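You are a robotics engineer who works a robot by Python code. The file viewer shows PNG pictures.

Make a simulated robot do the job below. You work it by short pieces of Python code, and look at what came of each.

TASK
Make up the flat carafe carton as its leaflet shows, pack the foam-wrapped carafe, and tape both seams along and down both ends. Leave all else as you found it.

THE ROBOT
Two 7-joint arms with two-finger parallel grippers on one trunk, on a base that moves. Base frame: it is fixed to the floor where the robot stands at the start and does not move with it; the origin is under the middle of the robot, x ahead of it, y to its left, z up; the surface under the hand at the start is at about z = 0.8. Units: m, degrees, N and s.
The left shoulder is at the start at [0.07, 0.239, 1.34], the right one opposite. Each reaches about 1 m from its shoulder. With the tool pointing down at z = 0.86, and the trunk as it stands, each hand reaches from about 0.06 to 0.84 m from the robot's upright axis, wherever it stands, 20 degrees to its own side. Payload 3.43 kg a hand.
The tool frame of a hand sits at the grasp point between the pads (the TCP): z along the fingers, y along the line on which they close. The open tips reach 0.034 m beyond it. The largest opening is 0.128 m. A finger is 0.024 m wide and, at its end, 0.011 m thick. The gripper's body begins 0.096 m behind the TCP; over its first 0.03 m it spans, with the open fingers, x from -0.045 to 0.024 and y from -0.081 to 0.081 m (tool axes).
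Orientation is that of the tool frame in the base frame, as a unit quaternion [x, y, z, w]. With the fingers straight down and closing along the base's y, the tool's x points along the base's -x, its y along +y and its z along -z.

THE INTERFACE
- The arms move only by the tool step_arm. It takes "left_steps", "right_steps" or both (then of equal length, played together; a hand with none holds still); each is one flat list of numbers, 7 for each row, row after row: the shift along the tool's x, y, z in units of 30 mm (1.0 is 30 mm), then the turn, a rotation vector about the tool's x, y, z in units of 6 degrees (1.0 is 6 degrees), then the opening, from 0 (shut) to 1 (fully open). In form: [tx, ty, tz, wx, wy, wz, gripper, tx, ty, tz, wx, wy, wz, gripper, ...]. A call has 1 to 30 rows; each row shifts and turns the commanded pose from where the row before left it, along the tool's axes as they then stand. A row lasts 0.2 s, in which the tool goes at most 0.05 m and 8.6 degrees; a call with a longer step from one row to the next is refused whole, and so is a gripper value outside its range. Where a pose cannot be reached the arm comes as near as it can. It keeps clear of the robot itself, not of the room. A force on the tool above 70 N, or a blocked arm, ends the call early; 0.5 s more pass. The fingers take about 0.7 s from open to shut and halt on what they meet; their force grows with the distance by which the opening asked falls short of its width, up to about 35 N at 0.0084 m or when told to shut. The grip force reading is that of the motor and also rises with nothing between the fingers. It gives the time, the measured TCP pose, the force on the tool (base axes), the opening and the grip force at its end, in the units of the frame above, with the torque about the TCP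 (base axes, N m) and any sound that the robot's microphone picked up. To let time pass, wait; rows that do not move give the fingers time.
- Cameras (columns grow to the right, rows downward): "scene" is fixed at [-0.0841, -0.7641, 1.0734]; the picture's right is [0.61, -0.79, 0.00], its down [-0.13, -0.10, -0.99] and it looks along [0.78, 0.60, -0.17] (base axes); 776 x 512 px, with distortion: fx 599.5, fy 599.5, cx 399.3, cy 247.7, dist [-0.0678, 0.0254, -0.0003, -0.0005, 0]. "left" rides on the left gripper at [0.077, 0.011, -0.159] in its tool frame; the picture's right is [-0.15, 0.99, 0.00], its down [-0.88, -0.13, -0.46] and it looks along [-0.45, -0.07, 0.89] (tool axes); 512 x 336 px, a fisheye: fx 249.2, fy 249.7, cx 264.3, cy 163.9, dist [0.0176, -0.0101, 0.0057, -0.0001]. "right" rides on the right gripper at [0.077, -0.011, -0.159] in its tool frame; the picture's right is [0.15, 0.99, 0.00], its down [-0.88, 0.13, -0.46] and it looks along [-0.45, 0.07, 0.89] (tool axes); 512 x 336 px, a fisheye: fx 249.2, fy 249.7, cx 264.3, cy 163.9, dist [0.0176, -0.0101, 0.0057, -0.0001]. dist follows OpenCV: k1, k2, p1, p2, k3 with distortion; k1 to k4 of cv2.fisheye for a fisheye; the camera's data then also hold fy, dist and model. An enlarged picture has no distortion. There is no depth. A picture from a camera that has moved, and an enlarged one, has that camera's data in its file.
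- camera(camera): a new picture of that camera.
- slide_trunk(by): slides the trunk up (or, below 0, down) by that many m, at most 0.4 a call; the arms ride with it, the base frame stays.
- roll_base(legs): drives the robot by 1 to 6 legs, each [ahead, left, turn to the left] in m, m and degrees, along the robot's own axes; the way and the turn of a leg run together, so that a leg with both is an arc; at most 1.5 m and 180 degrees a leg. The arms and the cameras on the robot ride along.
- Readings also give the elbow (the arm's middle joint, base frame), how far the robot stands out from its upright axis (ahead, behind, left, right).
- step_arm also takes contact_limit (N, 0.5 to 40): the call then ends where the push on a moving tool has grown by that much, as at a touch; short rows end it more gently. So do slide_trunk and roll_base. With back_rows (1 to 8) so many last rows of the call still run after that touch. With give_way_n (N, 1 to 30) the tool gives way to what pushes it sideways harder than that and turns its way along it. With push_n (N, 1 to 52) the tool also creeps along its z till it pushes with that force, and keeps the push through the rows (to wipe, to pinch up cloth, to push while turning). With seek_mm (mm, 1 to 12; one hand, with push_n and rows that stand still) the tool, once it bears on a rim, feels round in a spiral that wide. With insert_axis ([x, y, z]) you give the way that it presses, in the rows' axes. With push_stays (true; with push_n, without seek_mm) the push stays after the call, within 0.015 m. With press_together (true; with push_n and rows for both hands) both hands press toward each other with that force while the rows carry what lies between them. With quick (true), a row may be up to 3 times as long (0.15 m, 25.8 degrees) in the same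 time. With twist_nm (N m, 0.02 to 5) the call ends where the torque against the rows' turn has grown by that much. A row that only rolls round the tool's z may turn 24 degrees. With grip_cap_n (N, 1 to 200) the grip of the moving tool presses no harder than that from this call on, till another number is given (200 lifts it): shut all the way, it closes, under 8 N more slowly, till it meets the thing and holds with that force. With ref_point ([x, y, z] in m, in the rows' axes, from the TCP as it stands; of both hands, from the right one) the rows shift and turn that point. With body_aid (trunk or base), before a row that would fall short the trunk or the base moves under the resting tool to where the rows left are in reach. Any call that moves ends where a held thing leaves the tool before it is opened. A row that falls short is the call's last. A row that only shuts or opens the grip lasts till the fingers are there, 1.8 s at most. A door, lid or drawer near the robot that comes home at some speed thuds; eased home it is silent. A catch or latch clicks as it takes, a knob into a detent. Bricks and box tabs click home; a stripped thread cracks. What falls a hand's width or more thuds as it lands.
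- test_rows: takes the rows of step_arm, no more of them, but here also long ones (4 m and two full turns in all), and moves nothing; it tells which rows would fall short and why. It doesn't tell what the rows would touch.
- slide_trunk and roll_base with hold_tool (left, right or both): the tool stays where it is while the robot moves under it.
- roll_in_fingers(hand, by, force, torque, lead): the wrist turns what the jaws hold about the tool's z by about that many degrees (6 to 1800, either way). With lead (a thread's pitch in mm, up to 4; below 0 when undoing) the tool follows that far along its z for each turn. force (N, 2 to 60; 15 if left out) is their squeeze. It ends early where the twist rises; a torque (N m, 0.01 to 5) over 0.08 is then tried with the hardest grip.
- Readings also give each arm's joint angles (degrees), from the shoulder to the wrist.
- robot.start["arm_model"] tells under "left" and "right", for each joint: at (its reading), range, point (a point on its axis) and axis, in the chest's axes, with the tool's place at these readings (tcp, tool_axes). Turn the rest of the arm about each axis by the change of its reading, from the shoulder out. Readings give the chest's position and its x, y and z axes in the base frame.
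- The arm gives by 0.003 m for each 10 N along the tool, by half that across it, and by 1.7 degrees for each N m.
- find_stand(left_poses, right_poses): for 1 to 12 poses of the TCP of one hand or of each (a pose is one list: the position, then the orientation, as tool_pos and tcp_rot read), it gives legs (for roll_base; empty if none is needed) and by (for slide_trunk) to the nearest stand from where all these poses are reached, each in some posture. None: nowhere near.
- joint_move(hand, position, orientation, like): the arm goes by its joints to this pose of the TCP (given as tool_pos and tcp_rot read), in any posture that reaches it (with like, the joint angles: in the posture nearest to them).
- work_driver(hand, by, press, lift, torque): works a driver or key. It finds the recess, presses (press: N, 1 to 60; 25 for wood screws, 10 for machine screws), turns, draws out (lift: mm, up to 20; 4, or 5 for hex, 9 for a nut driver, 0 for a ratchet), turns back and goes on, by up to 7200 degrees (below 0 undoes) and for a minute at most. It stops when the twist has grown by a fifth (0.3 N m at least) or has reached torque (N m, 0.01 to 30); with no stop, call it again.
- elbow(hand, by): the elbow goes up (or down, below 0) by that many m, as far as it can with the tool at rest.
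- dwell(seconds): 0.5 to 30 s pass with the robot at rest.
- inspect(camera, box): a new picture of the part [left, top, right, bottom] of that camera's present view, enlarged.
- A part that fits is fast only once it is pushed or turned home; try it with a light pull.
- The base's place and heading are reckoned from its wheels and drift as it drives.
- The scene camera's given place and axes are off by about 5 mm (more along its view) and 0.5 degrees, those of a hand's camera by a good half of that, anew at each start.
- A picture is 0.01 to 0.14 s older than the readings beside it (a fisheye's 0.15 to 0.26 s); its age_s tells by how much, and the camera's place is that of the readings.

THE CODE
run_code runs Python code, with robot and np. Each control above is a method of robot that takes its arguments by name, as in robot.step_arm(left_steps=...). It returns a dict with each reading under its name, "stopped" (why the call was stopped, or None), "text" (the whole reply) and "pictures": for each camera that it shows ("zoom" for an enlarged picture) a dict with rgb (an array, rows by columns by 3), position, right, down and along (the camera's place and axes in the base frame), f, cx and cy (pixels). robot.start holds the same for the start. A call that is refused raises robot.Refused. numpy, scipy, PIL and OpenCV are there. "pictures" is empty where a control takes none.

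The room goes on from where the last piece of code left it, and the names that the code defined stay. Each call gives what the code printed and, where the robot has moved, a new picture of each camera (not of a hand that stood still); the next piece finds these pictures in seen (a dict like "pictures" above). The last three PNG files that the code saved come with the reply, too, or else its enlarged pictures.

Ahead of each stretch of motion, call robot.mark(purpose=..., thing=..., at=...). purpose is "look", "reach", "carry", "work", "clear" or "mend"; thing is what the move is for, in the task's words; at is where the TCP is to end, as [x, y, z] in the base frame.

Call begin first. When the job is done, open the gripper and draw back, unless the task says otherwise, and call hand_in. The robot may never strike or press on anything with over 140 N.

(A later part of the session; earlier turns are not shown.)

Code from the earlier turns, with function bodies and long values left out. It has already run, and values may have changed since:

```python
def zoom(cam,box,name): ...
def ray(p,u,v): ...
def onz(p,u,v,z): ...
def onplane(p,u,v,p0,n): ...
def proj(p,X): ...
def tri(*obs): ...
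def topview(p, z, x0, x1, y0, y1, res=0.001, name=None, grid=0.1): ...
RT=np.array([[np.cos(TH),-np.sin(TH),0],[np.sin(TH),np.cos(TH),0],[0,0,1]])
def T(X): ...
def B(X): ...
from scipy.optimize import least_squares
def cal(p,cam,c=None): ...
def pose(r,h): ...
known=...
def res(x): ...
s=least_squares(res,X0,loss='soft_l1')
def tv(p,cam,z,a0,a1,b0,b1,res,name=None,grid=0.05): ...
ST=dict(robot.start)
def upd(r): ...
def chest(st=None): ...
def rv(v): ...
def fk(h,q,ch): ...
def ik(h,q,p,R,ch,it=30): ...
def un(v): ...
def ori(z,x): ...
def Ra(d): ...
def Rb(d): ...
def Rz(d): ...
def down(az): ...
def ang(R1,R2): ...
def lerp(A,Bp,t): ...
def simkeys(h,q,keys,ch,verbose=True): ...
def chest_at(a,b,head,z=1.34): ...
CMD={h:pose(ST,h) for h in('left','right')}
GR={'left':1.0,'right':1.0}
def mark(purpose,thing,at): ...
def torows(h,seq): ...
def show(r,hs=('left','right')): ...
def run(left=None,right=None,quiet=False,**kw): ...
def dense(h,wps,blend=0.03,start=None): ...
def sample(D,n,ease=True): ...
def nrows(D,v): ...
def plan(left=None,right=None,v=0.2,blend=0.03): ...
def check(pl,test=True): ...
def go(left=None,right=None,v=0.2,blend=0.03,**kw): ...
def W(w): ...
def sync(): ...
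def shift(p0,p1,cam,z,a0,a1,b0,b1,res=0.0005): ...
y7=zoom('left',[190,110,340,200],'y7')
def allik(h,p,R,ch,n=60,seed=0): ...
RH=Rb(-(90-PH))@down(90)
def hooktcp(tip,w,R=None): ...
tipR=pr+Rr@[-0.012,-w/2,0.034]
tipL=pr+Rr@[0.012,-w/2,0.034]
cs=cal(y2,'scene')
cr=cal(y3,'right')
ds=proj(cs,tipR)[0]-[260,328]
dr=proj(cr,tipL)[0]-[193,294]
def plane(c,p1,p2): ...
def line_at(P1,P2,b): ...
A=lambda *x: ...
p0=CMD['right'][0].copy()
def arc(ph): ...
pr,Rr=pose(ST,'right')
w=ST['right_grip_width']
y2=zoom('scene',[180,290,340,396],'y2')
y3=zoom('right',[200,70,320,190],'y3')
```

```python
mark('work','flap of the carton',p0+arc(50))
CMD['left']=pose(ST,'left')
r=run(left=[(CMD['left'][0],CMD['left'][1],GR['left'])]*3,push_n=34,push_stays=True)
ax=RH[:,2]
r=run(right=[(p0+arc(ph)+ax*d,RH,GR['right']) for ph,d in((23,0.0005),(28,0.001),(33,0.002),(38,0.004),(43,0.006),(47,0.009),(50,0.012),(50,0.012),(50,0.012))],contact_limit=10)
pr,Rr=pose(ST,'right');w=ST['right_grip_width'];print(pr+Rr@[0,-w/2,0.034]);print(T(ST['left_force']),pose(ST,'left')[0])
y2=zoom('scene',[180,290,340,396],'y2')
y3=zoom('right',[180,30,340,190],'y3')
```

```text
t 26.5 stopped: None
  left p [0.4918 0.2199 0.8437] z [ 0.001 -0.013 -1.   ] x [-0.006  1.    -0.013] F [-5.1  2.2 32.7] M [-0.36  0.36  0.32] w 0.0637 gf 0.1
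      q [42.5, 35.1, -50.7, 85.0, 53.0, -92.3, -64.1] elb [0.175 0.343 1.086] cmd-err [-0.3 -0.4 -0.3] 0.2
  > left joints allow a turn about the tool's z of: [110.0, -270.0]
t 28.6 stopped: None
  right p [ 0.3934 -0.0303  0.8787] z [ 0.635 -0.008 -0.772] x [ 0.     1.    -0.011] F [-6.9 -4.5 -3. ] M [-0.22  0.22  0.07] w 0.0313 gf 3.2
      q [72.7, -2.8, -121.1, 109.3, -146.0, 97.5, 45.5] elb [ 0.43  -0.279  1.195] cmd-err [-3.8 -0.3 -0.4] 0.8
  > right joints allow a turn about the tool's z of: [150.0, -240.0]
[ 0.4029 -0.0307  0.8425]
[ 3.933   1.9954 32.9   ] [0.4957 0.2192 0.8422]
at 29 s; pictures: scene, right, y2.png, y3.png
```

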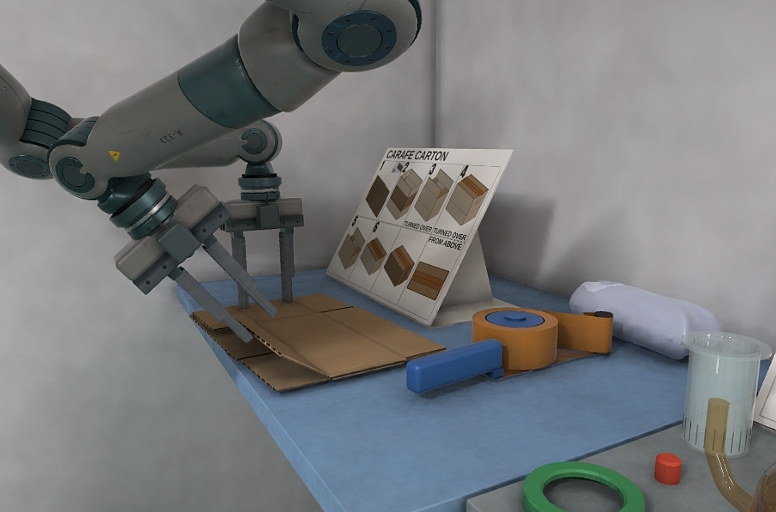

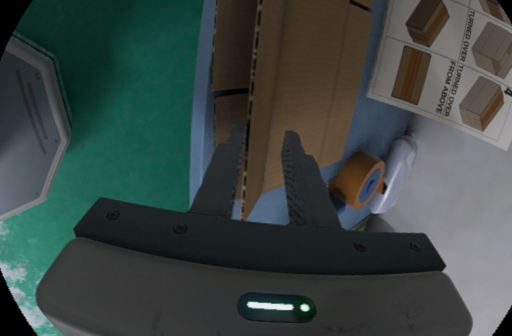

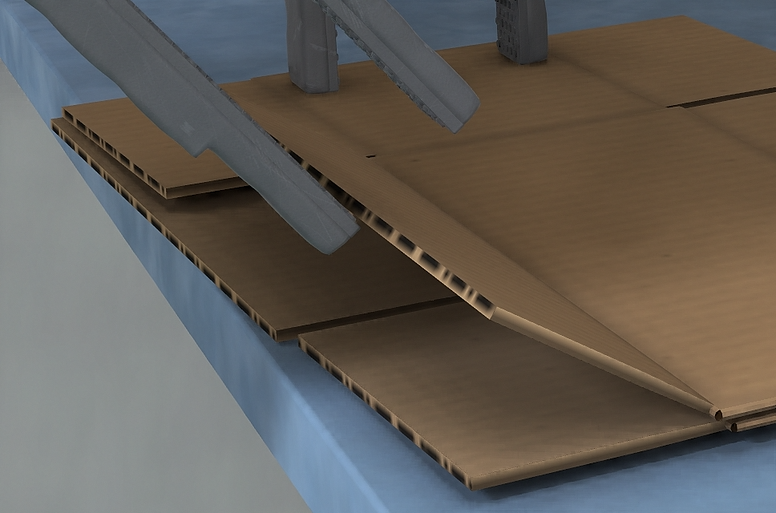

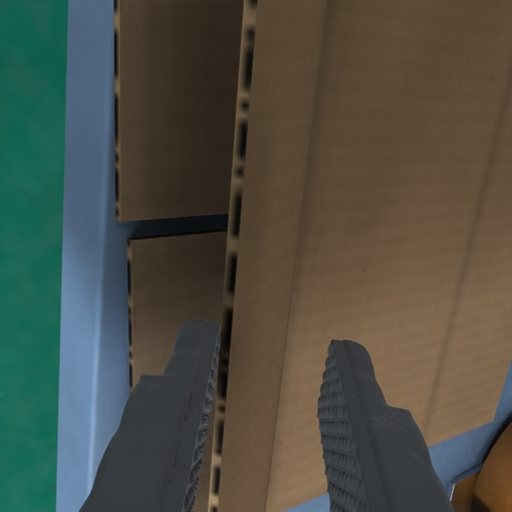

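```python
mark('reach','flap of the carton',hooktcp([0.394,-0.03,0.818],0.03))
r=go(right=[(hooktcp([0.393,-0.03,0.831],0.03),None),(hooktcp([0.394,-0.03,0.818],0.03),None)],v=0.04,blend=0.004)
print(T(ST['left_force']),pose(ST,'left')[0])
y2=zoom('scene',[180,290,340,396],'y2')
y3=zoom('right',[150,0,420,240],'y3')
y4=zoom('left',[110,70,410,250],'y4')
```

```text
t 30.3 stopped: None
  right p [ 0.3822 -0.0291  0.856 ] z [ 0.642 -0.004 -0.766] x [ 0.003  1.    -0.003] F [-1.7 -0.3  1.8] M [-0.01  0.03  0.01] w 0.0302 gf 0.0
      q [70.0, -3.9, -123.1, 107.5, -148.7, 97.6, 47.1] elb [ 0.42  -0.273  1.174] cmd-err [-1.4  0.9  2.3] 0.2
  > right joints allow a turn about the tool's z of: [140.0, -240.0]
[ 3.6039  1.747  33.9   ] [0.4957 0.2192 0.8421]
at 30 s; pictures: scene, right, y2.png, y3.png, y4.png
```

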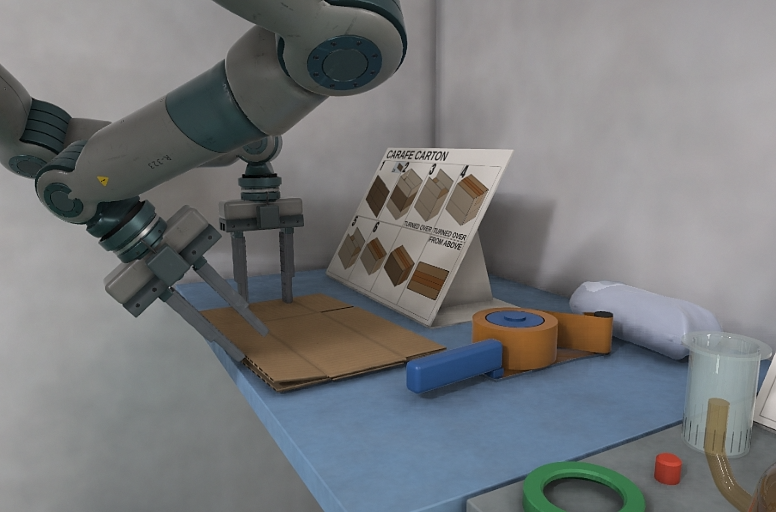

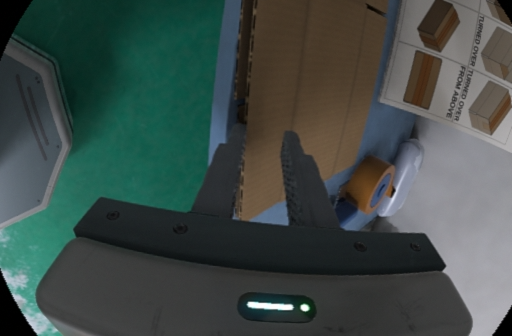

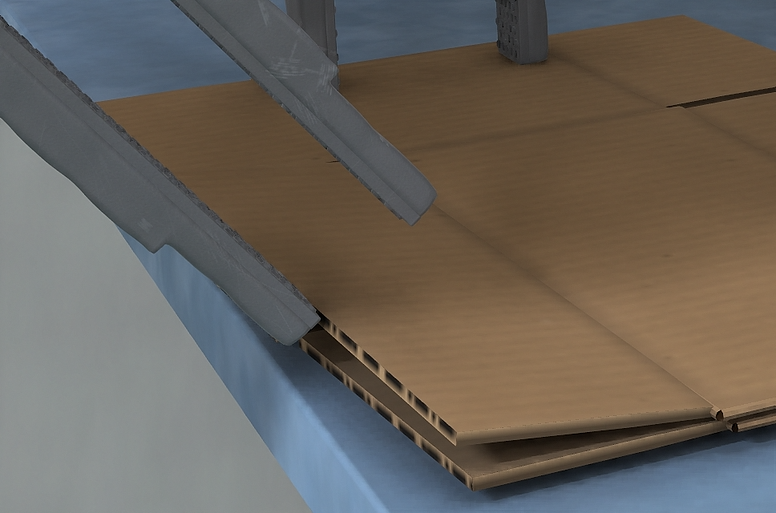

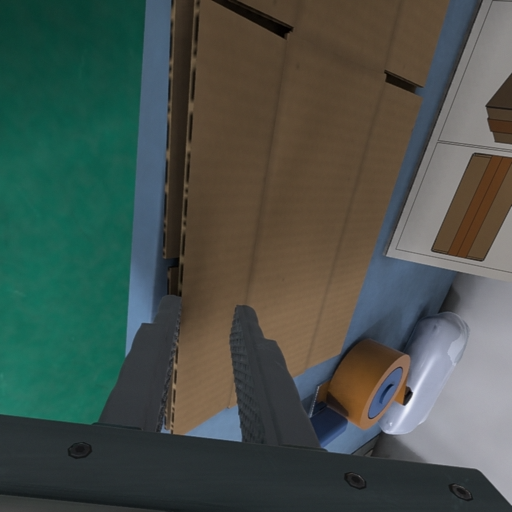

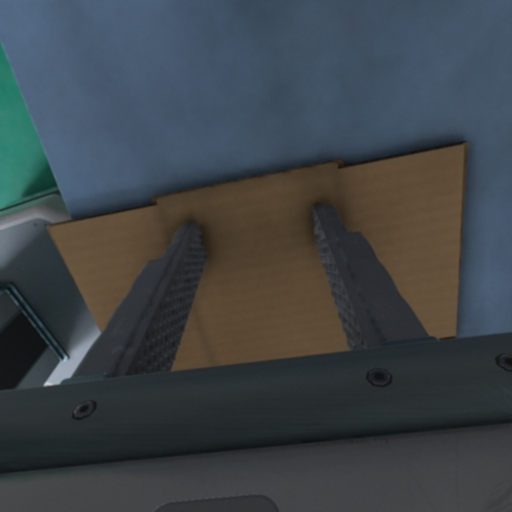

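```python
pl,Rl=pose(ST,'left');pr,Rr=pose(ST,'right')
def orth(R):
    U,_,Vt=np.linalg.svd(R);return U@Vt
def campose(p): return T(p['position']),RT.T@orth(np.stack([p['right'],p['down'],p['along']],1))
MOUNT={}
for h,p in(('left',y4),('right',y3)):
    pt,Rt=pose(ST,h);pc,Rc=campose(p);MOUNT[h]=(Rt.T@(pc-pt),Rt.T@Rc)
def toolof(p,h):
    pc,Rc=campose(p);Rt=Rc@MOUNT[h][1].T;return pc-Rt@MOUNT[h][0],Rt
def tp(p,h,x): a,R=toolof(p,h);return a+R@np.array(x)
known+=[(y7,'left',99,194,tp(y7,'left',[0.0117,-0.0324,0.0337])),(y7,'left',362,153,tp(y7,'left',[0.0117,0.0324,0.0337])),
        (y4,'left',200,225,tp(y4,'left',[0.0117,-0.0324,0.0337])),(y4,'left',314,207,tp(y4,'left',[0.0117,0.0324,0.0337]))]
s=least_squares(res,s.x,loss='soft_l1');print(s.cost,s.x[:18].reshape(3,6));print(np.round(s.fun[18:18+2*len(known)],1))
CAL={'scene':s.x[:6].copy(),'left':s.x[6:12].copy(),'right':s.x[12:18].copy()}
cs=cal(y2,'scene');cr=cal(y3,'right');cl=cal(y4,'left')
print('flap corner R',tri((cs,456,432),(cr,178,435)),'hinge R',tri((cs,713,406),(cr,238,404)),'hinge L',onz(cr,292,29,0.8118),'far hinge L',tri((cs,667,107),(cr,386,71)))
print('left fold',onz(cl,155,201,0.8065),onz(cl,340,162,0.8065))
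tv(y3,'right',0.8118,0.36,0.64,-0.14,0.16,0.0004,'t1',0.02);
```

```text
19.0467872826338 [[-0.0029 -0.0007  0.     -0.0044 -0.0045  0.003 ]
 [ 0.0027 -0.0016  0.0046 -0.0032  0.0064  0.0002]
 [ 0.     -0.0002  0.0004 -0.0064  0.0011 -0.0023]]
[ 1.1  1.   1.3 -1.   0.8  0.2 -0.1 -1.3 -2.1  0.5  0.7  0.3  0.6  0.2 -0.  -0.4 -0.1 -0.3 -1.9 -0.   0.5 -0.7  0.3 -0.1 -0.1 -0.3 -0.7  0.6  0.1
 -0.7  1.1  0.8 -0.8 -1.2 -0.  -0.5]
flap corner R (array([ 0.4019, -0.1237,  0.8182]), [0.0017, 0.0017]) hinge R (array([ 0.4666, -0.1223,  0.8126]), [0.0032, 0.0032]) hinge L [0.4468 0.1162 0.8118] far hinge L (array([0.5498, 0.1238, 0.8108]), [0.0003, 0.0003])
left fold [0.4424 0.2444 0.8065] [0.5433 0.2523 0.8065]
at 30 s; pictures: t1.png
```

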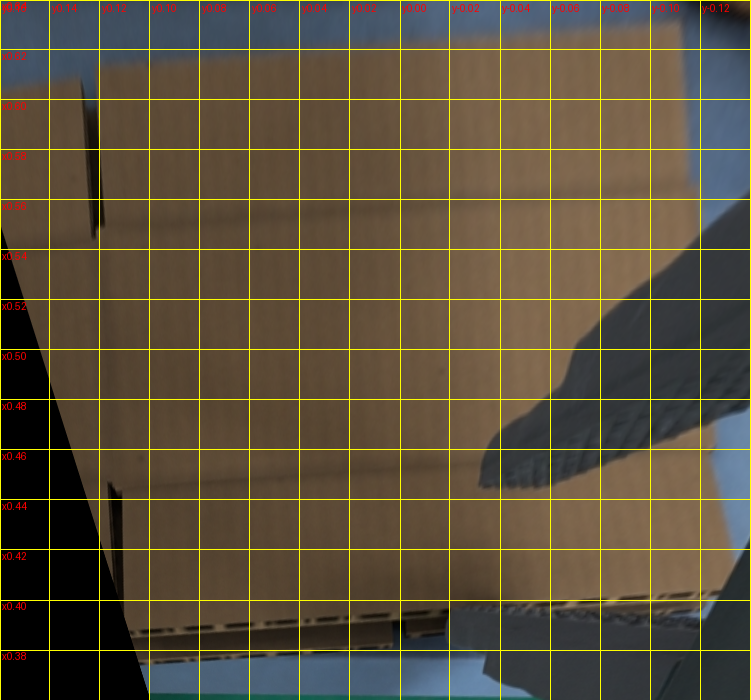

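```python
YA=3.9;RY=Rz(YA);PH=42
RH=RY@Rb(-(90-PH))@down(90)
H0=np.array([0.4535,-0.03,0.8086])
def ftip(ph,d,s):
    ph=np.radians(ph);return H0+RY@np.array([-0.066*np.cos(ph),s,0.066*np.sin(ph)])+RH[:,2]*d
OFF=np.array([0.0008,0,-0.001])
w1=[(hooktcp([0.383,-0.03,0.823],0.03,CMD['right'][1]),None),(hooktcp(np.array([0.381,-0.034,0.8095])+OFF,0.03),RH),(hooktcp(ftip(7,0.0105,0)+OFF,0.03),RH)]
w2=[(hooktcp(ftip(ph,0.011+ph*0.00005,0)+OFF,0.03),RH) for ph in(14,21,28,35)]
w3=[(hooktcp(ftip(38,0.046,0.115)+OFF,0.015),RH,W(0.015))]
check(plan(right=w1+w2+w3+[(w3[0][0]+[0,0,0.127],RH)],v=0.1,blend=0.002))
mark('mend','flap of the carton',w1[-1][0])
r=go(right=w1,v=0.04,blend=0.002)
pr,Rr=pose(ST,'right');w=ST['right_grip_width'];print(pr+Rr@[0,-w/2,0.034],ftip(7,0.0105,0))
y2=zoom('scene',[185,330,285,396],'y2')
```

```text
right 20 rows; end q [  79  -14 -114  100 -143  100   38] elbow [ 0.407 -0.194  1.25 ] max b -0.188 min z 1.161 err 0.000 min|q6| 92
every row is in reach
t 33.9 stopped: None
  right p [ 0.3812 -0.0349  0.8424] z [ 0.741  0.047 -0.67 ] x [-0.061  0.998  0.002] F [-0.8 -0.4  0.5] M [ 0.    0.   -0.03] w 0.0302 gf 0.1
      q [68.5, -5.8, -129.5, 107.0, -157.0, 100.7, 49.7] elb [ 0.41  -0.262  1.163] cmd-err [-0.4  0.  -0.1] 0.4
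  > right joints allow a turn about the tool's z of: [130.0, -240.0]
[ 0.3962 -0.034   0.8084] [ 0.3959 -0.0339  0.8096]
at 34 s; pictures: scene, right, y2.png
```

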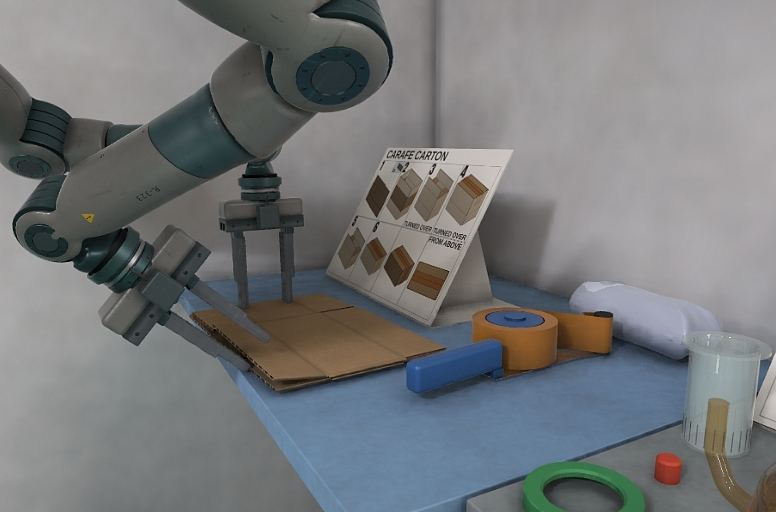

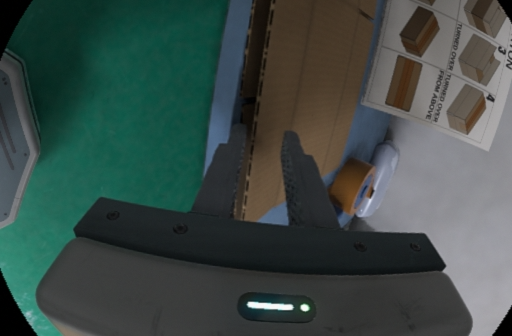

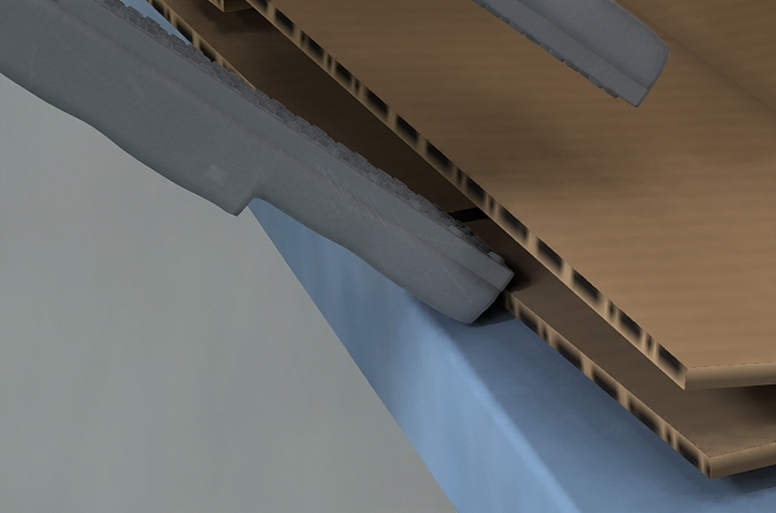

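```python
w2=[(hooktcp(ftip(ph,0.0135,0)+OFF,0.03),RH) for ph in(13,20,27,34)]
mark('reach','flap of the carton',w3[0][0])
r=go(right=w2+w3,v=0.06,blend=0.006)
pr,Rr=pose(ST,'right');w=ST['right_grip_width'];print(pr+Rr@[0,-w/2,0.034],ftip(38,0.046,0.115));print(T(ST['left_force']),pose(ST,'left')[0])
y2=zoom('scene',[180,290,340,396],'y2')
y3=zoom('right',[150,0,420,240],'y3')
```

```text
t 37.6 stopped: None
  right p [0.4053 0.0812 0.8429] z [ 0.741  0.048 -0.67 ] x [-0.068  0.998 -0.004] F [-5.4 -4.  -2.8] M [-0.04  0.02  0.08] w 0.017 gf 3.1
      q [67.7, -16.6, -124.9, 86.6, -151.5, 92.1, 40.6] elb [ 0.375 -0.183  1.168] cmd-err [-3.2 -0.9 -2.9] 0.3
  > right joints allow a turn about the tool's z of: [140.0, -40.0]
[0.4248 0.0824 0.8138] [0.4279 0.0835 0.8185]
[ 4.9933  1.0332 33.6   ] [0.4961 0.2205 0.8421]
at 38 s; pictures: scene, right, y2.png, y3.png
```

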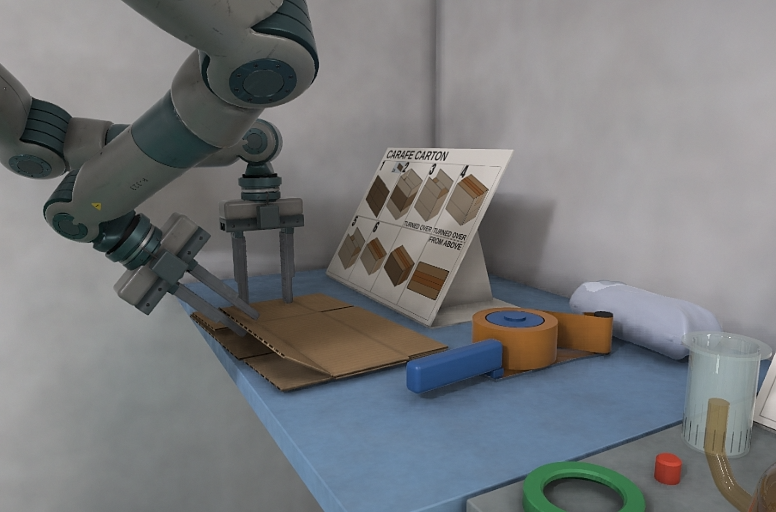

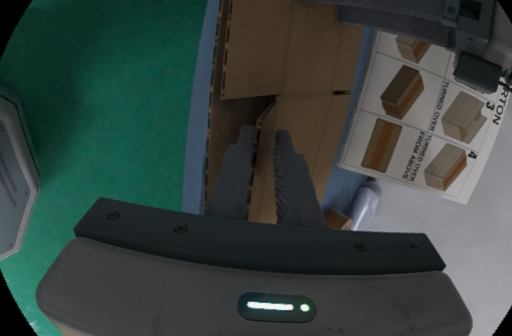

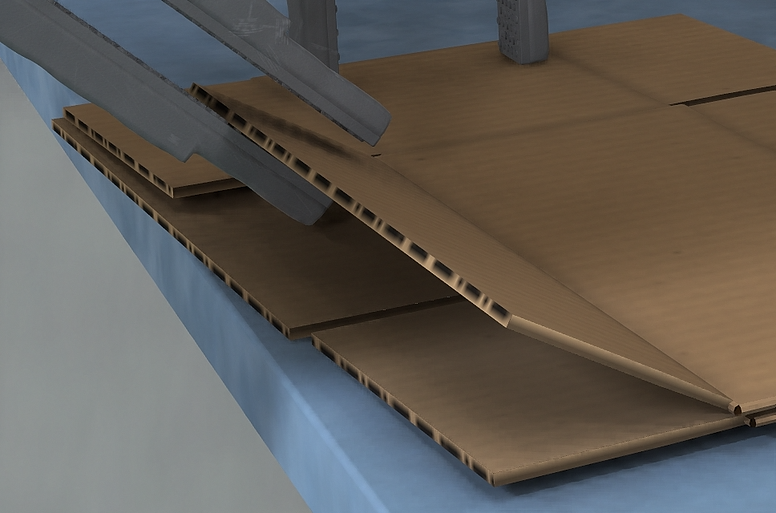

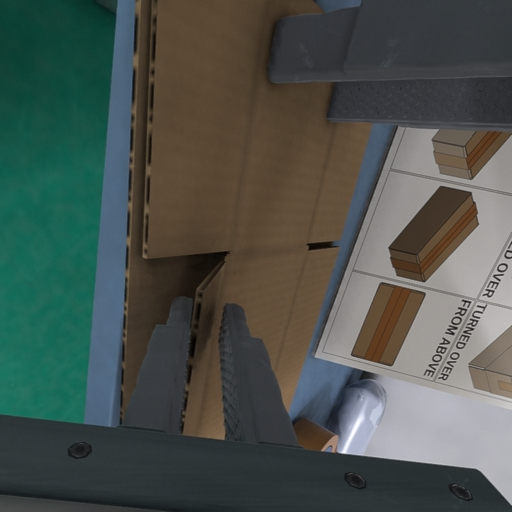

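```python
cs=cal(y2,'scene');cr=cal(y3,'right')
y4=zoom('left',[110,70,410,250],'y4');cl=cal(y4,'left')
print('flap corner L top',tri((cs,194,84),(cr,204,290)),'slot end',tri((cs,380,155),(cr,228,252)),'far slot end',tri((cs,671,105),(cr,308,243)))
f1,f2=onz(cl,155,201,0.8065),onz(cl,340,162,0.8065)
hR=onz(cs,733,402,0.8118);hL=onz(cs,378,156,0.8118);print(hR,hL,np.degrees(np.arctan2(hR[0]-hL[0],hL[1]-hR[1])))
hL2=onz(cr,226,256,0.8118);print(hL2)
YA=np.degrees(np.arctan2(hR[0]-hL[0],hL[1]-hR[1]))
pr,Rr=pose(ST,'right')
H1=np.array([hL2[0]+0.002,0.083,0.8086])
print('hinge in tool',Rr.T@(H1-pr))
```

```text
flap corner L top (array([0.3954, 0.1111, 0.8438]), [0.0002, 0.0002]) slot end (array([0.4525, 0.1198, 0.8104]), [0.0001, 0.0001]) far slot end (array([0.5534, 0.1284, 0.8106]), [0.0005, 0.0005])
[ 0.4682 -0.1262  0.8118] [0.4506 0.115  0.8118] 4.170068153738676
[0.4493 0.1178 0.8118]
hinge in tool [-0.0012  0.0054  0.0572]
at 38 s; pictures: y4.png
```

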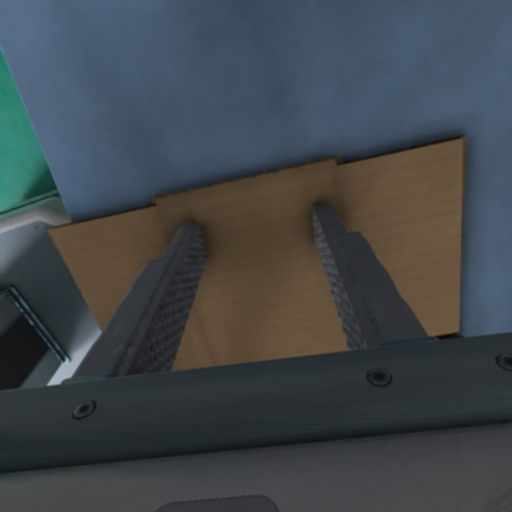

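```python
p=CMD['right'][0]+RH@[0,0.003,0.007]
mark('work','flat carafe carton',p)
r=run(right=[((p+CMD['right'][0])/2,RH,W(0.015)),(p,RH,W(0.015)),(p,RH,0),(p,RH,0),(p,RH,0)])
CMD['left']=pose(ST,'left')
r=run(left=[(CMD['left'][0]+[0,0,0.002],CMD['left'][1],GR['left'])]*3)
show(r,('right',))
y2=zoom('scene',[180,290,340,396],'y2')
```

```text
t 38.9 stopped: None
  right p [0.4126 0.0845 0.8464] z [ 0.747  0.052 -0.662] x [-0.073  0.997 -0.003] F [-6.1 -1.2  7.4] M [-0.07 -0.37  0.  ] w 0.0027 gf 34.9
      q [68.0, -16.6, -125.0, 85.7, -151.8, 91.4, 40.2] elb [ 0.376 -0.187  1.172] cmd-err [-3.1  1.9  3.1] 0.6
  > right joints allow a turn about the tool's z of: [140.0, -220.0]
t 39.6 stopped: None
  left p [0.496  0.2204 0.8422] z [ 0.007 -0.012 -1.   ] x [-0.007  1.    -0.012] F [ 7.5  1.6 28.9] M [-0.26  0.29  0.17] w 0.0633 gf 0.1
      q [42.6, 34.9, -50.7, 84.5, 52.7, -91.9, -64.2] elb [0.178 0.341 1.086] cmd-err [-0.1 -0.1 -1.8] 0.2
  > left joints allow a turn about the tool's z of: [110.0, -180.0]
t 39.6 stopped: None
  right p [0.4126 0.0845 0.8464] z [ 0.747  0.052 -0.662] x [-0.073  0.997 -0.003] F [-7.5 -2.2  6.6] M [ 0.1  -0.4   0.23] w 0.0027 gf 35.5
      q [68.0, -16.6, -125.0, 85.9, -151.8, 91.5, 40.2] elb [ 0.376 -0.188  1.172] cmd-err [-3.1  1.9  3.1] 0.6
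  > left joints allow a turn about the tool's z of: [110.0, -180.0]
at 40 s; pictures: scene, right, y2.png
```

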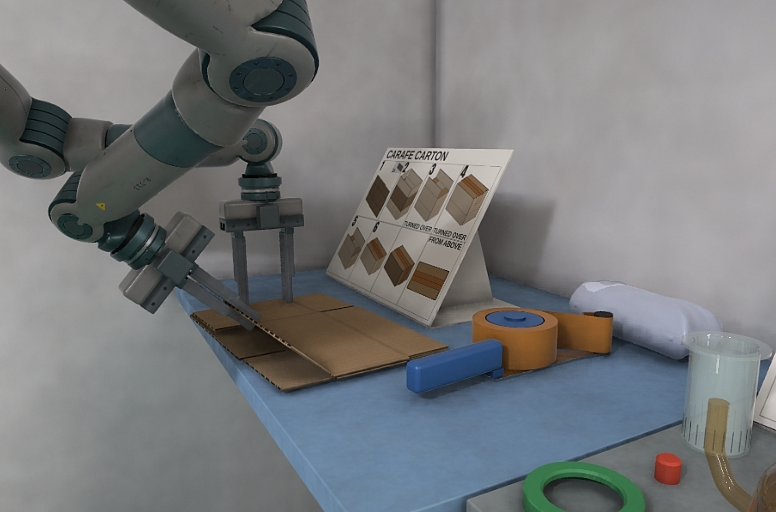

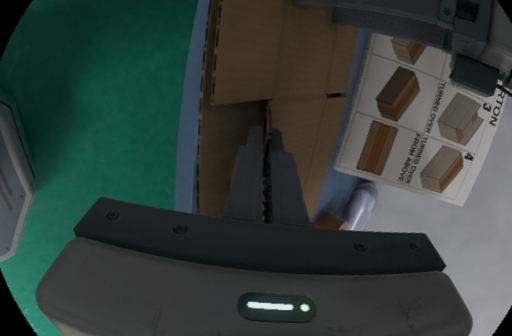

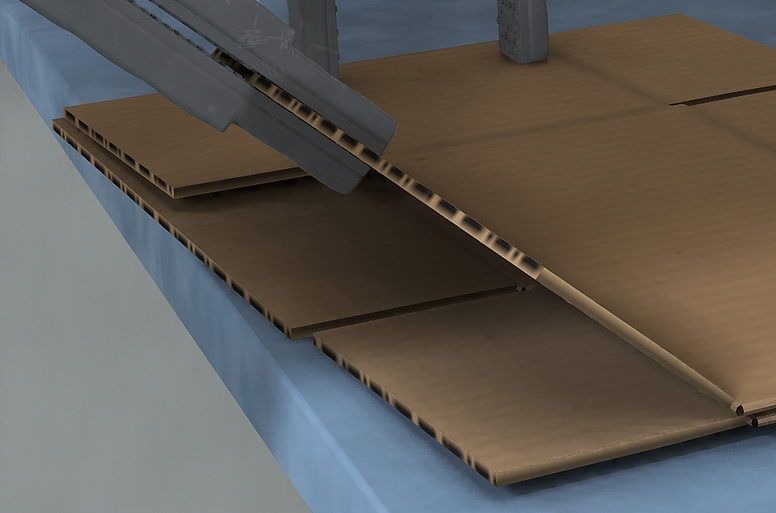

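```python
CMD['left']=(np.array([0.491,0.220,0.8307]),down(90))
YA=4.5;RY=Rz(YA);O=np.array([0.503,0.1241,0]);WW=0.125;tt=0.0037;SS=0.0404
pR0=np.array([0.4126,0.0835,0.8464])
def openL(th,lean=None):
    t=np.radians(th);lam=(th-2.2)/3 if lean is None else lean
    c=O+RY@np.array([0,(WW-SS)*np.cos(t)+tt*np.sin(t),0.8027+SS*np.sin(t)+tt*np.cos(t)])
    R=Rz(YA*min(1,(th-2.2)/12))@Ra(-lam)@down(90)
    return (c-R@[-0.012,0,0.034]-[0,0,0.002],R,GR['left'])
def openR(th): return (pR0+[0,0,WW*(np.sin(np.radians(th))-np.sin(np.radians(2.2)))+0.002*np.cos(np.radians(th))],RH,0)
ths=[2.2,2.2,5,9,14,20,26,32,38,44,50,56,61,65,65,65]
mark('work','flat carafe carton',openR(65)[0])
r=run(left=[openL(t) for t in ths],right=[openR(t) for t in ths])
y2=zoom('scene',[170,210,450,400],'y2')
```

```text
t 43.0 stopped: None
  left p [0.5003 0.1915 0.8673] z [ 0.034 -0.352 -0.935] x [-0.07   0.933 -0.354] F [ 7.3 11.1 10.3] M [ 0.04  0.17 -0.19] w 0.0618 gf 0.1
      q [39.4, 35.8, -41.0, 83.2, 68.4, -87.7, -67.5] elb [0.161 0.351 1.078] cmd-err [2.2 5.2 1. ] 0.5
  right p [0.4086 0.0834 0.9563] z [ 0.739  0.048 -0.672] x [-0.081  0.997 -0.018] F [-8.3 -7.3 -1.9] M [-0.47  0.11  0.57] w 0.0028 gf 35.1
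      q [78.1, -14.6, -116.0, 99.3, -143.8, 99.9, 37.9] elb [ 0.406 -0.19   1.24 ] cmd-err [-4.  -0.1  0.6] 1.3
  > left joints allow a turn about the tool's z of: [100.0, -260.0]
  > right joints allow a turn about the tool's z of: [150.0, -220.0]
at 43 s; pictures: scene, right, left, y2.png
```

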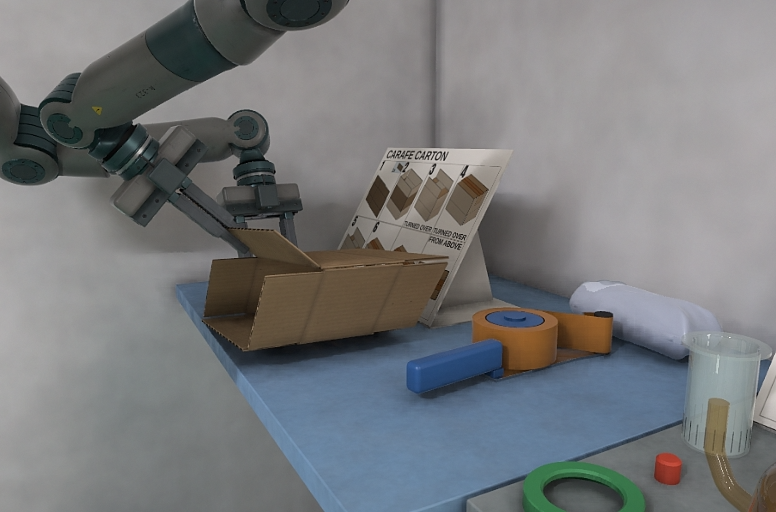

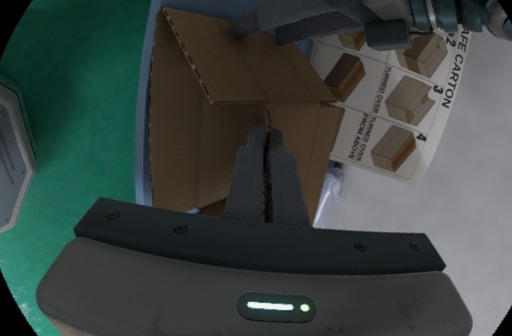

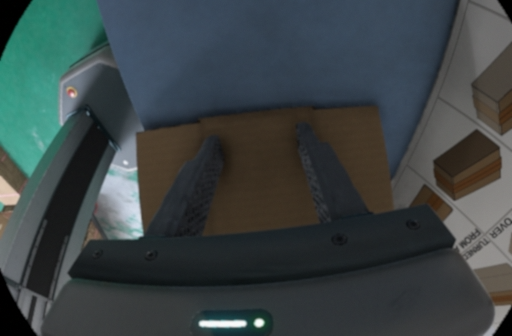

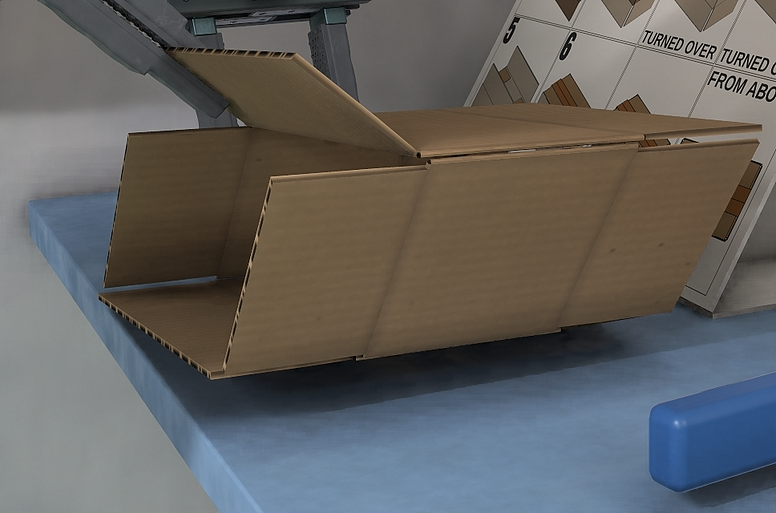

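```python
LL=0.244;WW=0.125
def tube_pt(x,wall,end,u,dims=None):
    # x: pos3, rotvec3, theta ; wall in B,L,T,R ; end = axial coordinate ; u = distance along the wall
    L_,W_=dims or (LL,WW)
    t=x[6];d=np.array([0,-np.cos(t),np.sin(t)]);n=np.array([0,np.sin(t),np.cos(t)]);e=np.array([0,-1,0.]);o=0.002
    if u<0:u=(L_ if wall in'BT' else W_)+u
    p={'B':e*u-[0,0,o],'T':d*W_+e*u+[0,0,o],'L':d*u+n*o,'R':e*L_+d*u-n*o}[wall]+[end,0,0]
    return x[:3]+rv(x[3:6])@p
def fit_tube(obs,x0,free=False):
    def f(x): return np.concatenate([(proj(c,tube_pt(x,*k,dims=(x[7],x[8]) if free else None))[0]-[u,v])/sg for c,u,v,k,sg in obs])
    s=least_squares(f,np.r_[x0,[LL,WW]] if free else x0,loss='soft_l1');x=s.x
    print('pos',x[:3],'rot',np.degrees(x[3:6]).round(1),'theta',np.degrees(x[6]).round(1),x[7:],'res',np.round(s.fun,1));return x
cs=cal(y2,'scene');cr=cal(seen['right'],'right');cl=cal(seen['left'],'left')
obs=[(cs,128,134,('L',-.1145,-.003),2),(cs,106,287,('L',-.1145,.003),2),(cs,100,296,('B',-.1185,.003),2),(cs,213,377,('B',-.1185,-.003),2),(cs,272,178,('R',-.1145,-.003),2),(cs,226,372,('R',-.1145,.003),2),(cs,758,142,('R',.1145,-.003),2),(cs,672,312,('R',.1145,.003),2),(cs,761,127,('T',.1185,-.003),2),
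(cr,211,101,('L',-.1145,-.003),1),(cr,164,10,('L',-.1145,.003),1),(cr,335,101,('L',.1145,-.003),1),(cl,137,132,('L',-.1145,.003),1),(cl,377,106,('L',.1145,.003),1)]
xt=fit_tube(obs,np.array([0.5,0.19,0.803,0,0,0,1.0]),True)
```

```text
pos [0.5017 0.1848 0.8044] rot [-6.3  2.   0.5] theta 48.6 [0.2457 0.1279] res [ 1.   1.   0.  -0.1  0.1  0.9 -0.3 -0.  -0.1  0.6 -0.4 -0.  -0.1 -0.5  0.3 -0.8  0.3  0.5  2.2 -0.1 -0.9 -1.8  2.2  0.1  0.1  1.3 -1.5 -0.1]
at 43 s; pictures: none, as the robot has not moved
```

```python
LL,WW=0.2457,0.1275
C0=tube_pt(xt,'T',0,0)-[0,0,0.002];print(C0)
pr,Rr=pose(ST,'right');pl,Rl=pose(ST,'left');eL=pl+Rl@[-0.012,0,0.034];print(eL)
def seq2(al,f):
    # al: world angle of left wall, f: 0..1 blend of the corrections
    t=np.radians(al);s=0.041-0.016*f
    top=np.array([C0[0],C0[1],0.8062-0.0065*f+WW*np.sin(t)-0.0018])
    Rc=Ra(8*f)
    pR=top+Rc@(pr-C0)+np.array([0.004*(1-f)+0.001*f,0.002*f,0]);RR=Rc@RH
    c=np.array([eL[0]-0.002+0.002*f,C0[1]+(WW-s)*np.cos(t)+tt*np.sin(t)-0.005,0.8027+s*np.sin(t)+tt*np.cos(t)])
    lam=21+(al-55)*(40-21)/(118-55)
    RL=Rz(4.5-5.5*f)@Ra(-lam)@down(90)
    return (c-RL@[-0.012,0,0.034],RL,GR['left']),(pR,RR,0)
print(seq2(55,0)[0][0],CMD['left'][0],seq2(55,0)[1][0],CMD['right'][0])
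S=[seq2(a,min(1,(a-55)/28)) for a in(58,63,69,75,81,87,92,95,95)]
mark('work','flat carafe carton',S[-1][1][0])
r=run(left=[s[0] for s in S],right=[s[1] for s in S])
y2=zoom('scene',[170,210,450,400],'y2')
```

```text
[0.506  0.1118 0.9087]
[0.5023 0.1684 0.8398]
[0.4985 0.1828 0.8658] [0.4981 0.1864 0.8663] [0.4126 0.0834 0.9565] [0.4126 0.0835 0.9557]
t 45.2 stopped: None
  left p [0.5024 0.1349 0.8434] z [-0.01  -0.54  -0.842] x [ 0.016  0.842 -0.54 ] F [-0.3  5.  -0.5] M [ 0.17 -0.01 -0.01] w 0.0627 gf 0.0
      q [37.3, 30.9, -39.2, 76.4, 76.2, -85.1, -77.7] elb [0.167 0.319 1.055] cmd-err [-0.4  4.8 -5.8] 0.4
  right p [0.4101 0.0819 0.9726] z [ 0.757  0.112 -0.644] x [-0.059  0.993  0.102] F [ 0.5 -2.6  8.7] M [-1.1  -0.63 -0.22] w 0.0032 gf 35.0
      q [78.4, -12.6, -115.0, 103.5, -148.1, 101.1, 43.7] elb [ 0.416 -0.205  1.244] cmd-err [0.5 2.8 4.5] 2.5
  > left joints allow a turn about the tool's z of: [90.0, -270.0]
  > right joints allow a turn about the tool's z of: [140.0, -230.0]
at 45 s; pictures: scene, right, left, y2.png
```

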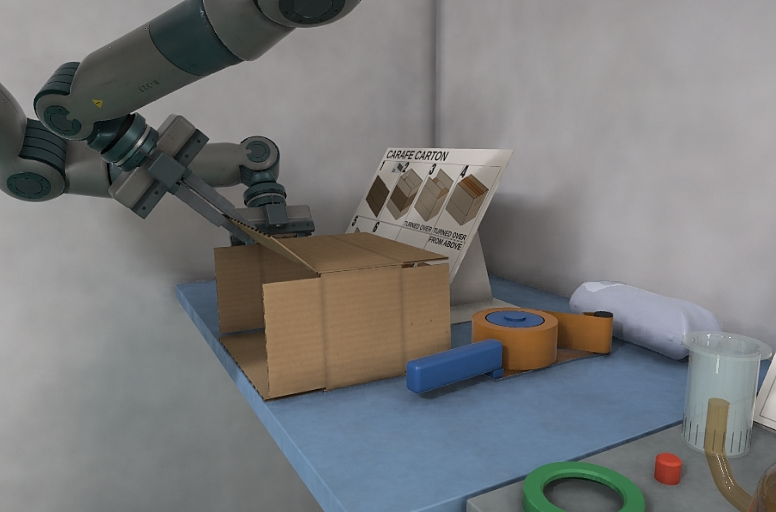

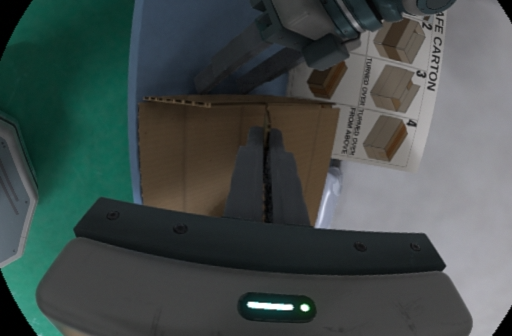

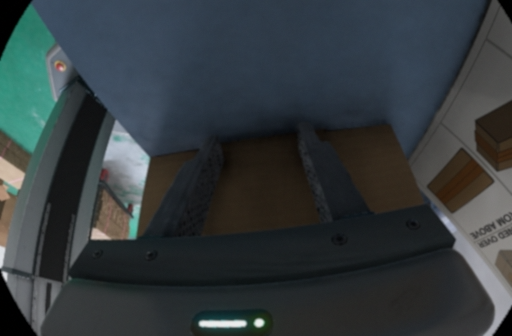

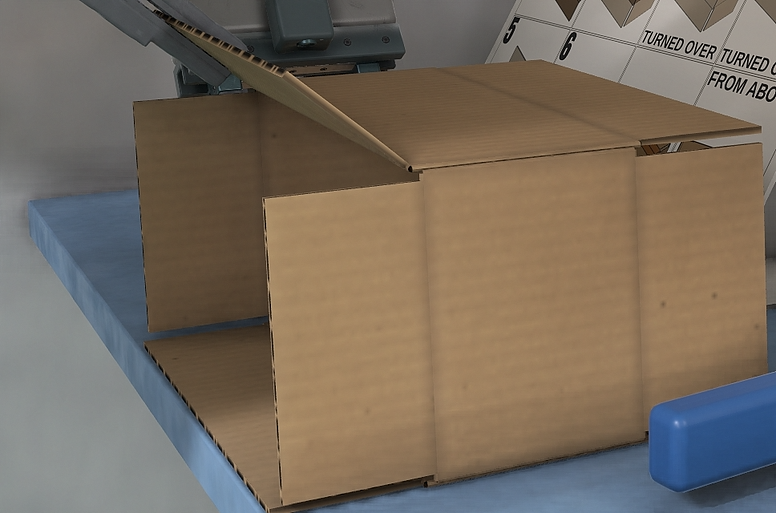

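```python
cs=cal(y2,'scene');cr=cal(seen['right'],'right');cl=cal(seen['left'],'left')
obs=[(cs,134,102,('L',-.1145,-.003),2),(cs,148,332,('L',-.1145,.003),2),(cs,146,344,('B',-.1185,.003),2),(cs,265,198,('R',-.1145,-.003),2),(cs,281,504,('R',-.1145,.003),2),(cs,760,144,('R',.1145,-.003),2),(cs,761,129,('T',.1185,-.003),2),(cs,542,62,('T',.1185,.003),2),
(cr,211,104,('L',-.1145,-.003),1),(cr,335,104,('L',.1145,-.003),1),(cl,151,156,('L',-.1145,.003),1),(cl,390,124,('L',.1145,.003),1)]
xt=fit_tube(obs,xt[:7],True)
CMD['left']=(CMD['left'][0]-[0,0,0.005],CMD['left'][1])
def seq3(al,back=0.):
    t=np.radians(al);s=0.024
    top=np.array([C0[0],C0[1],0.8062-0.0055+WW*np.sin(t)-0.0018])
    Rc=Ra(6.5-0.5*back)
    pR=top+Rc@(pr-C0)+np.array([0.001,0.002,0.003*back]);RR=Rc@RH
    c=np.array([eL[0],C0[1]+(WW-s)*np.cos(t)+tt*np.sin(t)-0.005,0.8027+s*np.sin(t)+tt*np.cos(t)])
    lam=21+(al-55)*(41-21)/(118-55)
    RL=Rz(-1)@Ra(-lam)@down(90)
    return (c-RL@[-0.012,0,0.034],RL,GR['left']),(pR,RR,0)
S=[seq3(a) for a in(98,103,109,114,118,119,119)]
mark('work','flat carafe carton',S[-1][0][0])
r=run(left=[s[0] for s in S],right=[s[1] for s in S])
y2=zoom('scene',[170,220,470,420],'y2')
```

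```text
pos [0.5086 0.102  0.803 ] rot [-0.1  0.1 -1.1] theta 93.5 [0.2456 0.1293] res [ 0.2  0.4  0.9 -0.1 -0.7  0.2 -0.8  0.2  0.1 -0.2  0.1 -0.5  0.3  0.4 -0.5  0.4  0.4  0.3  1.8 -0.4 -0.   0.2 -0.2 -0.2]
t 46.9 stopped: None
  left p [0.5042 0.0929 0.841 ] z [-0.007 -0.657 -0.754] x [ 0.015  0.754 -0.657] F [-0.4  1.9 -1.1] M [0.01 0.01 0.04] w 0.0627 gf 0.1
      q [35.4, 27.7, -37.1, 74.0, 80.9, -83.3, -80.5] elb [0.168 0.298 1.037] cmd-err [1.3 1.5 1.5] 0.4
  right p [0.4105 0.0821 0.9557] z [ 0.752  0.112 -0.649] x [-0.068  0.993  0.093] F [-1.2  0.   3.6] M [-0.57 -0.43 -0.01] w 0.0029 gf 34.9
      q [77.2, -13.0, -116.3, 101.9, -148.8, 99.8, 43.3] elb [ 0.412 -0.205  1.233] cmd-err [0.9 2.  1.2] 1.5
  > left joints allow a turn about the tool's z of: [90.0, -270.0]
  > right joints allow a turn about the tool's z of: [140.0, -230.0]
at 47 s; pictures: scene, right, left, y2.png
```

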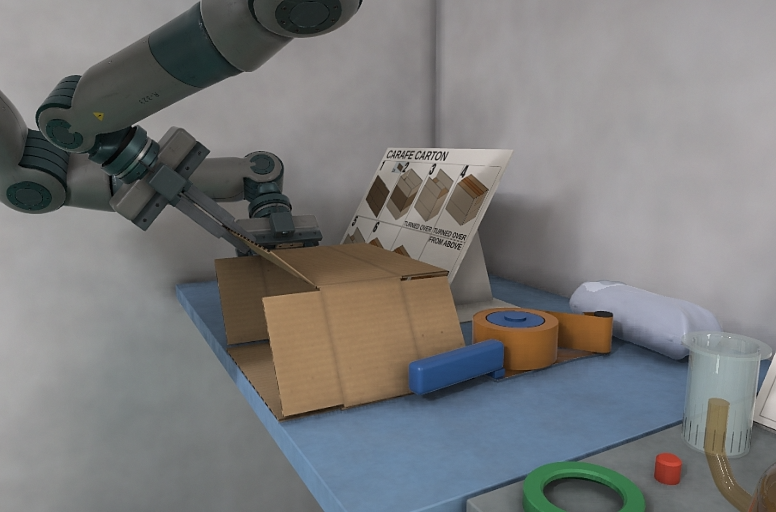

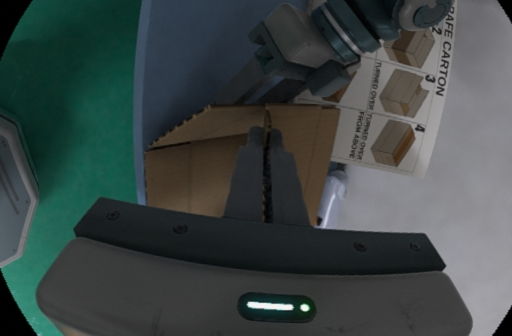

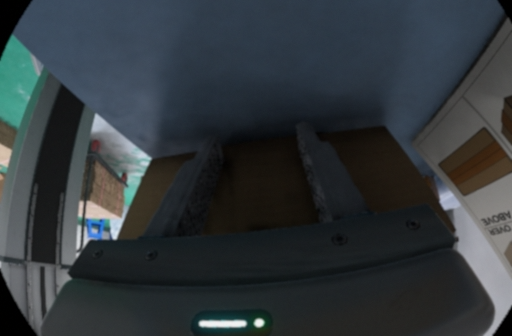

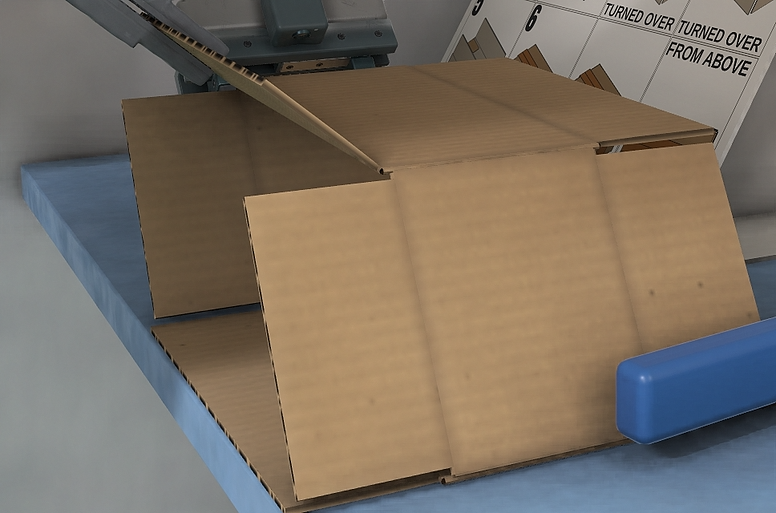

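```python
cs=cal(y2,'scene');cr=cal(seen['right'],'right');cl=cal(seen['left'],'left')
LL,WW=0.2456,0.129
obs=[(cs,123,101,('L',-.1145,-.003),2),(cs,155,318,('L',-.1145,.003),2),(cs,152,330,('B',-.1185,.003),2),(cs,245,198,('R',-.1145,-.003),2),(cs,297,500,('R',-.1145,.003),2),(cs,713,144,('R',.1145,-.003),2),(cs,715,130,('T',.1185,-.003),2),(cs,504,59,('T',.1185,.003),2),
(cr,211,105,('L',-.1145,-.003),1),(cl,153,159,('L',-.1145,.003),1),(cl,385,126,('L',.1145,.003),1)]
xt=fit_tube(obs,xt[:7])
S=[seq3(a,min(1.3,(119-a)/12)) for a in(115,109,102,95,90)]
Ls=[s[0] for s in S]+[(S[-1][0][0]+[0,0.012,0.002],S[-1][0][1],GR['left']),(S[-1][0][0]+[0,0.02,0.003],S[-1][0][1],GR['left'])]
mark('work','flat carafe carton',Ls[-1][0])
r=run(left=Ls,right=[s[1] for s in S])
y2=zoom('scene',[170,220,470,420],'y2')
```

```text
pos [0.5069 0.0473 0.804 ] rot [ 0.1  0.2 -1.2] theta 119.6 [] res [-0.1 -0.1  0.9 -0.3 -0.  -0.7 -0.2  0.2  0.5  0.2  0.8 -1.4 -0.1  0.3  1.5  0.  -0.5 -0.3 -2.6 -0.  -1.2 -0.1]
t 48.9 stopped: None
  left p [0.5026 0.1595 0.8534] z [-0.006 -0.532 -0.847] x [ 0.016  0.847 -0.532] F [-0.5 -0.4 -0.4] M [-0.03 -0.    0.  ] w 0.0627 gf 0.2
      q [38.0, 32.7, -38.3, 76.0, 77.2, -86.4, -79.3] elb [0.165 0.333 1.061] cmd-err [-0.2  0.7  1.3] 0.2
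  right p [0.4106 0.0824 0.9768] z [ 0.745  0.107 -0.658] x [-0.065  0.994  0.089] F [-0.4 -0.4  0.9] M [-0.42 -0.29 -0.12] w 0.0028 gf 34.8
      q [79.0, -12.6, -114.1, 103.5, -146.5, 100.8, 42.4] elb [ 0.415 -0.207  1.244] cmd-err [1.  1.7 0.5] 0.8
  > left joints allow a turn about the tool's z of: [90.0, -270.0]
  > right joints allow a turn about the tool's z of: [150.0, -230.0]
at 49 s; pictures: scene, right, left, y2.png
```

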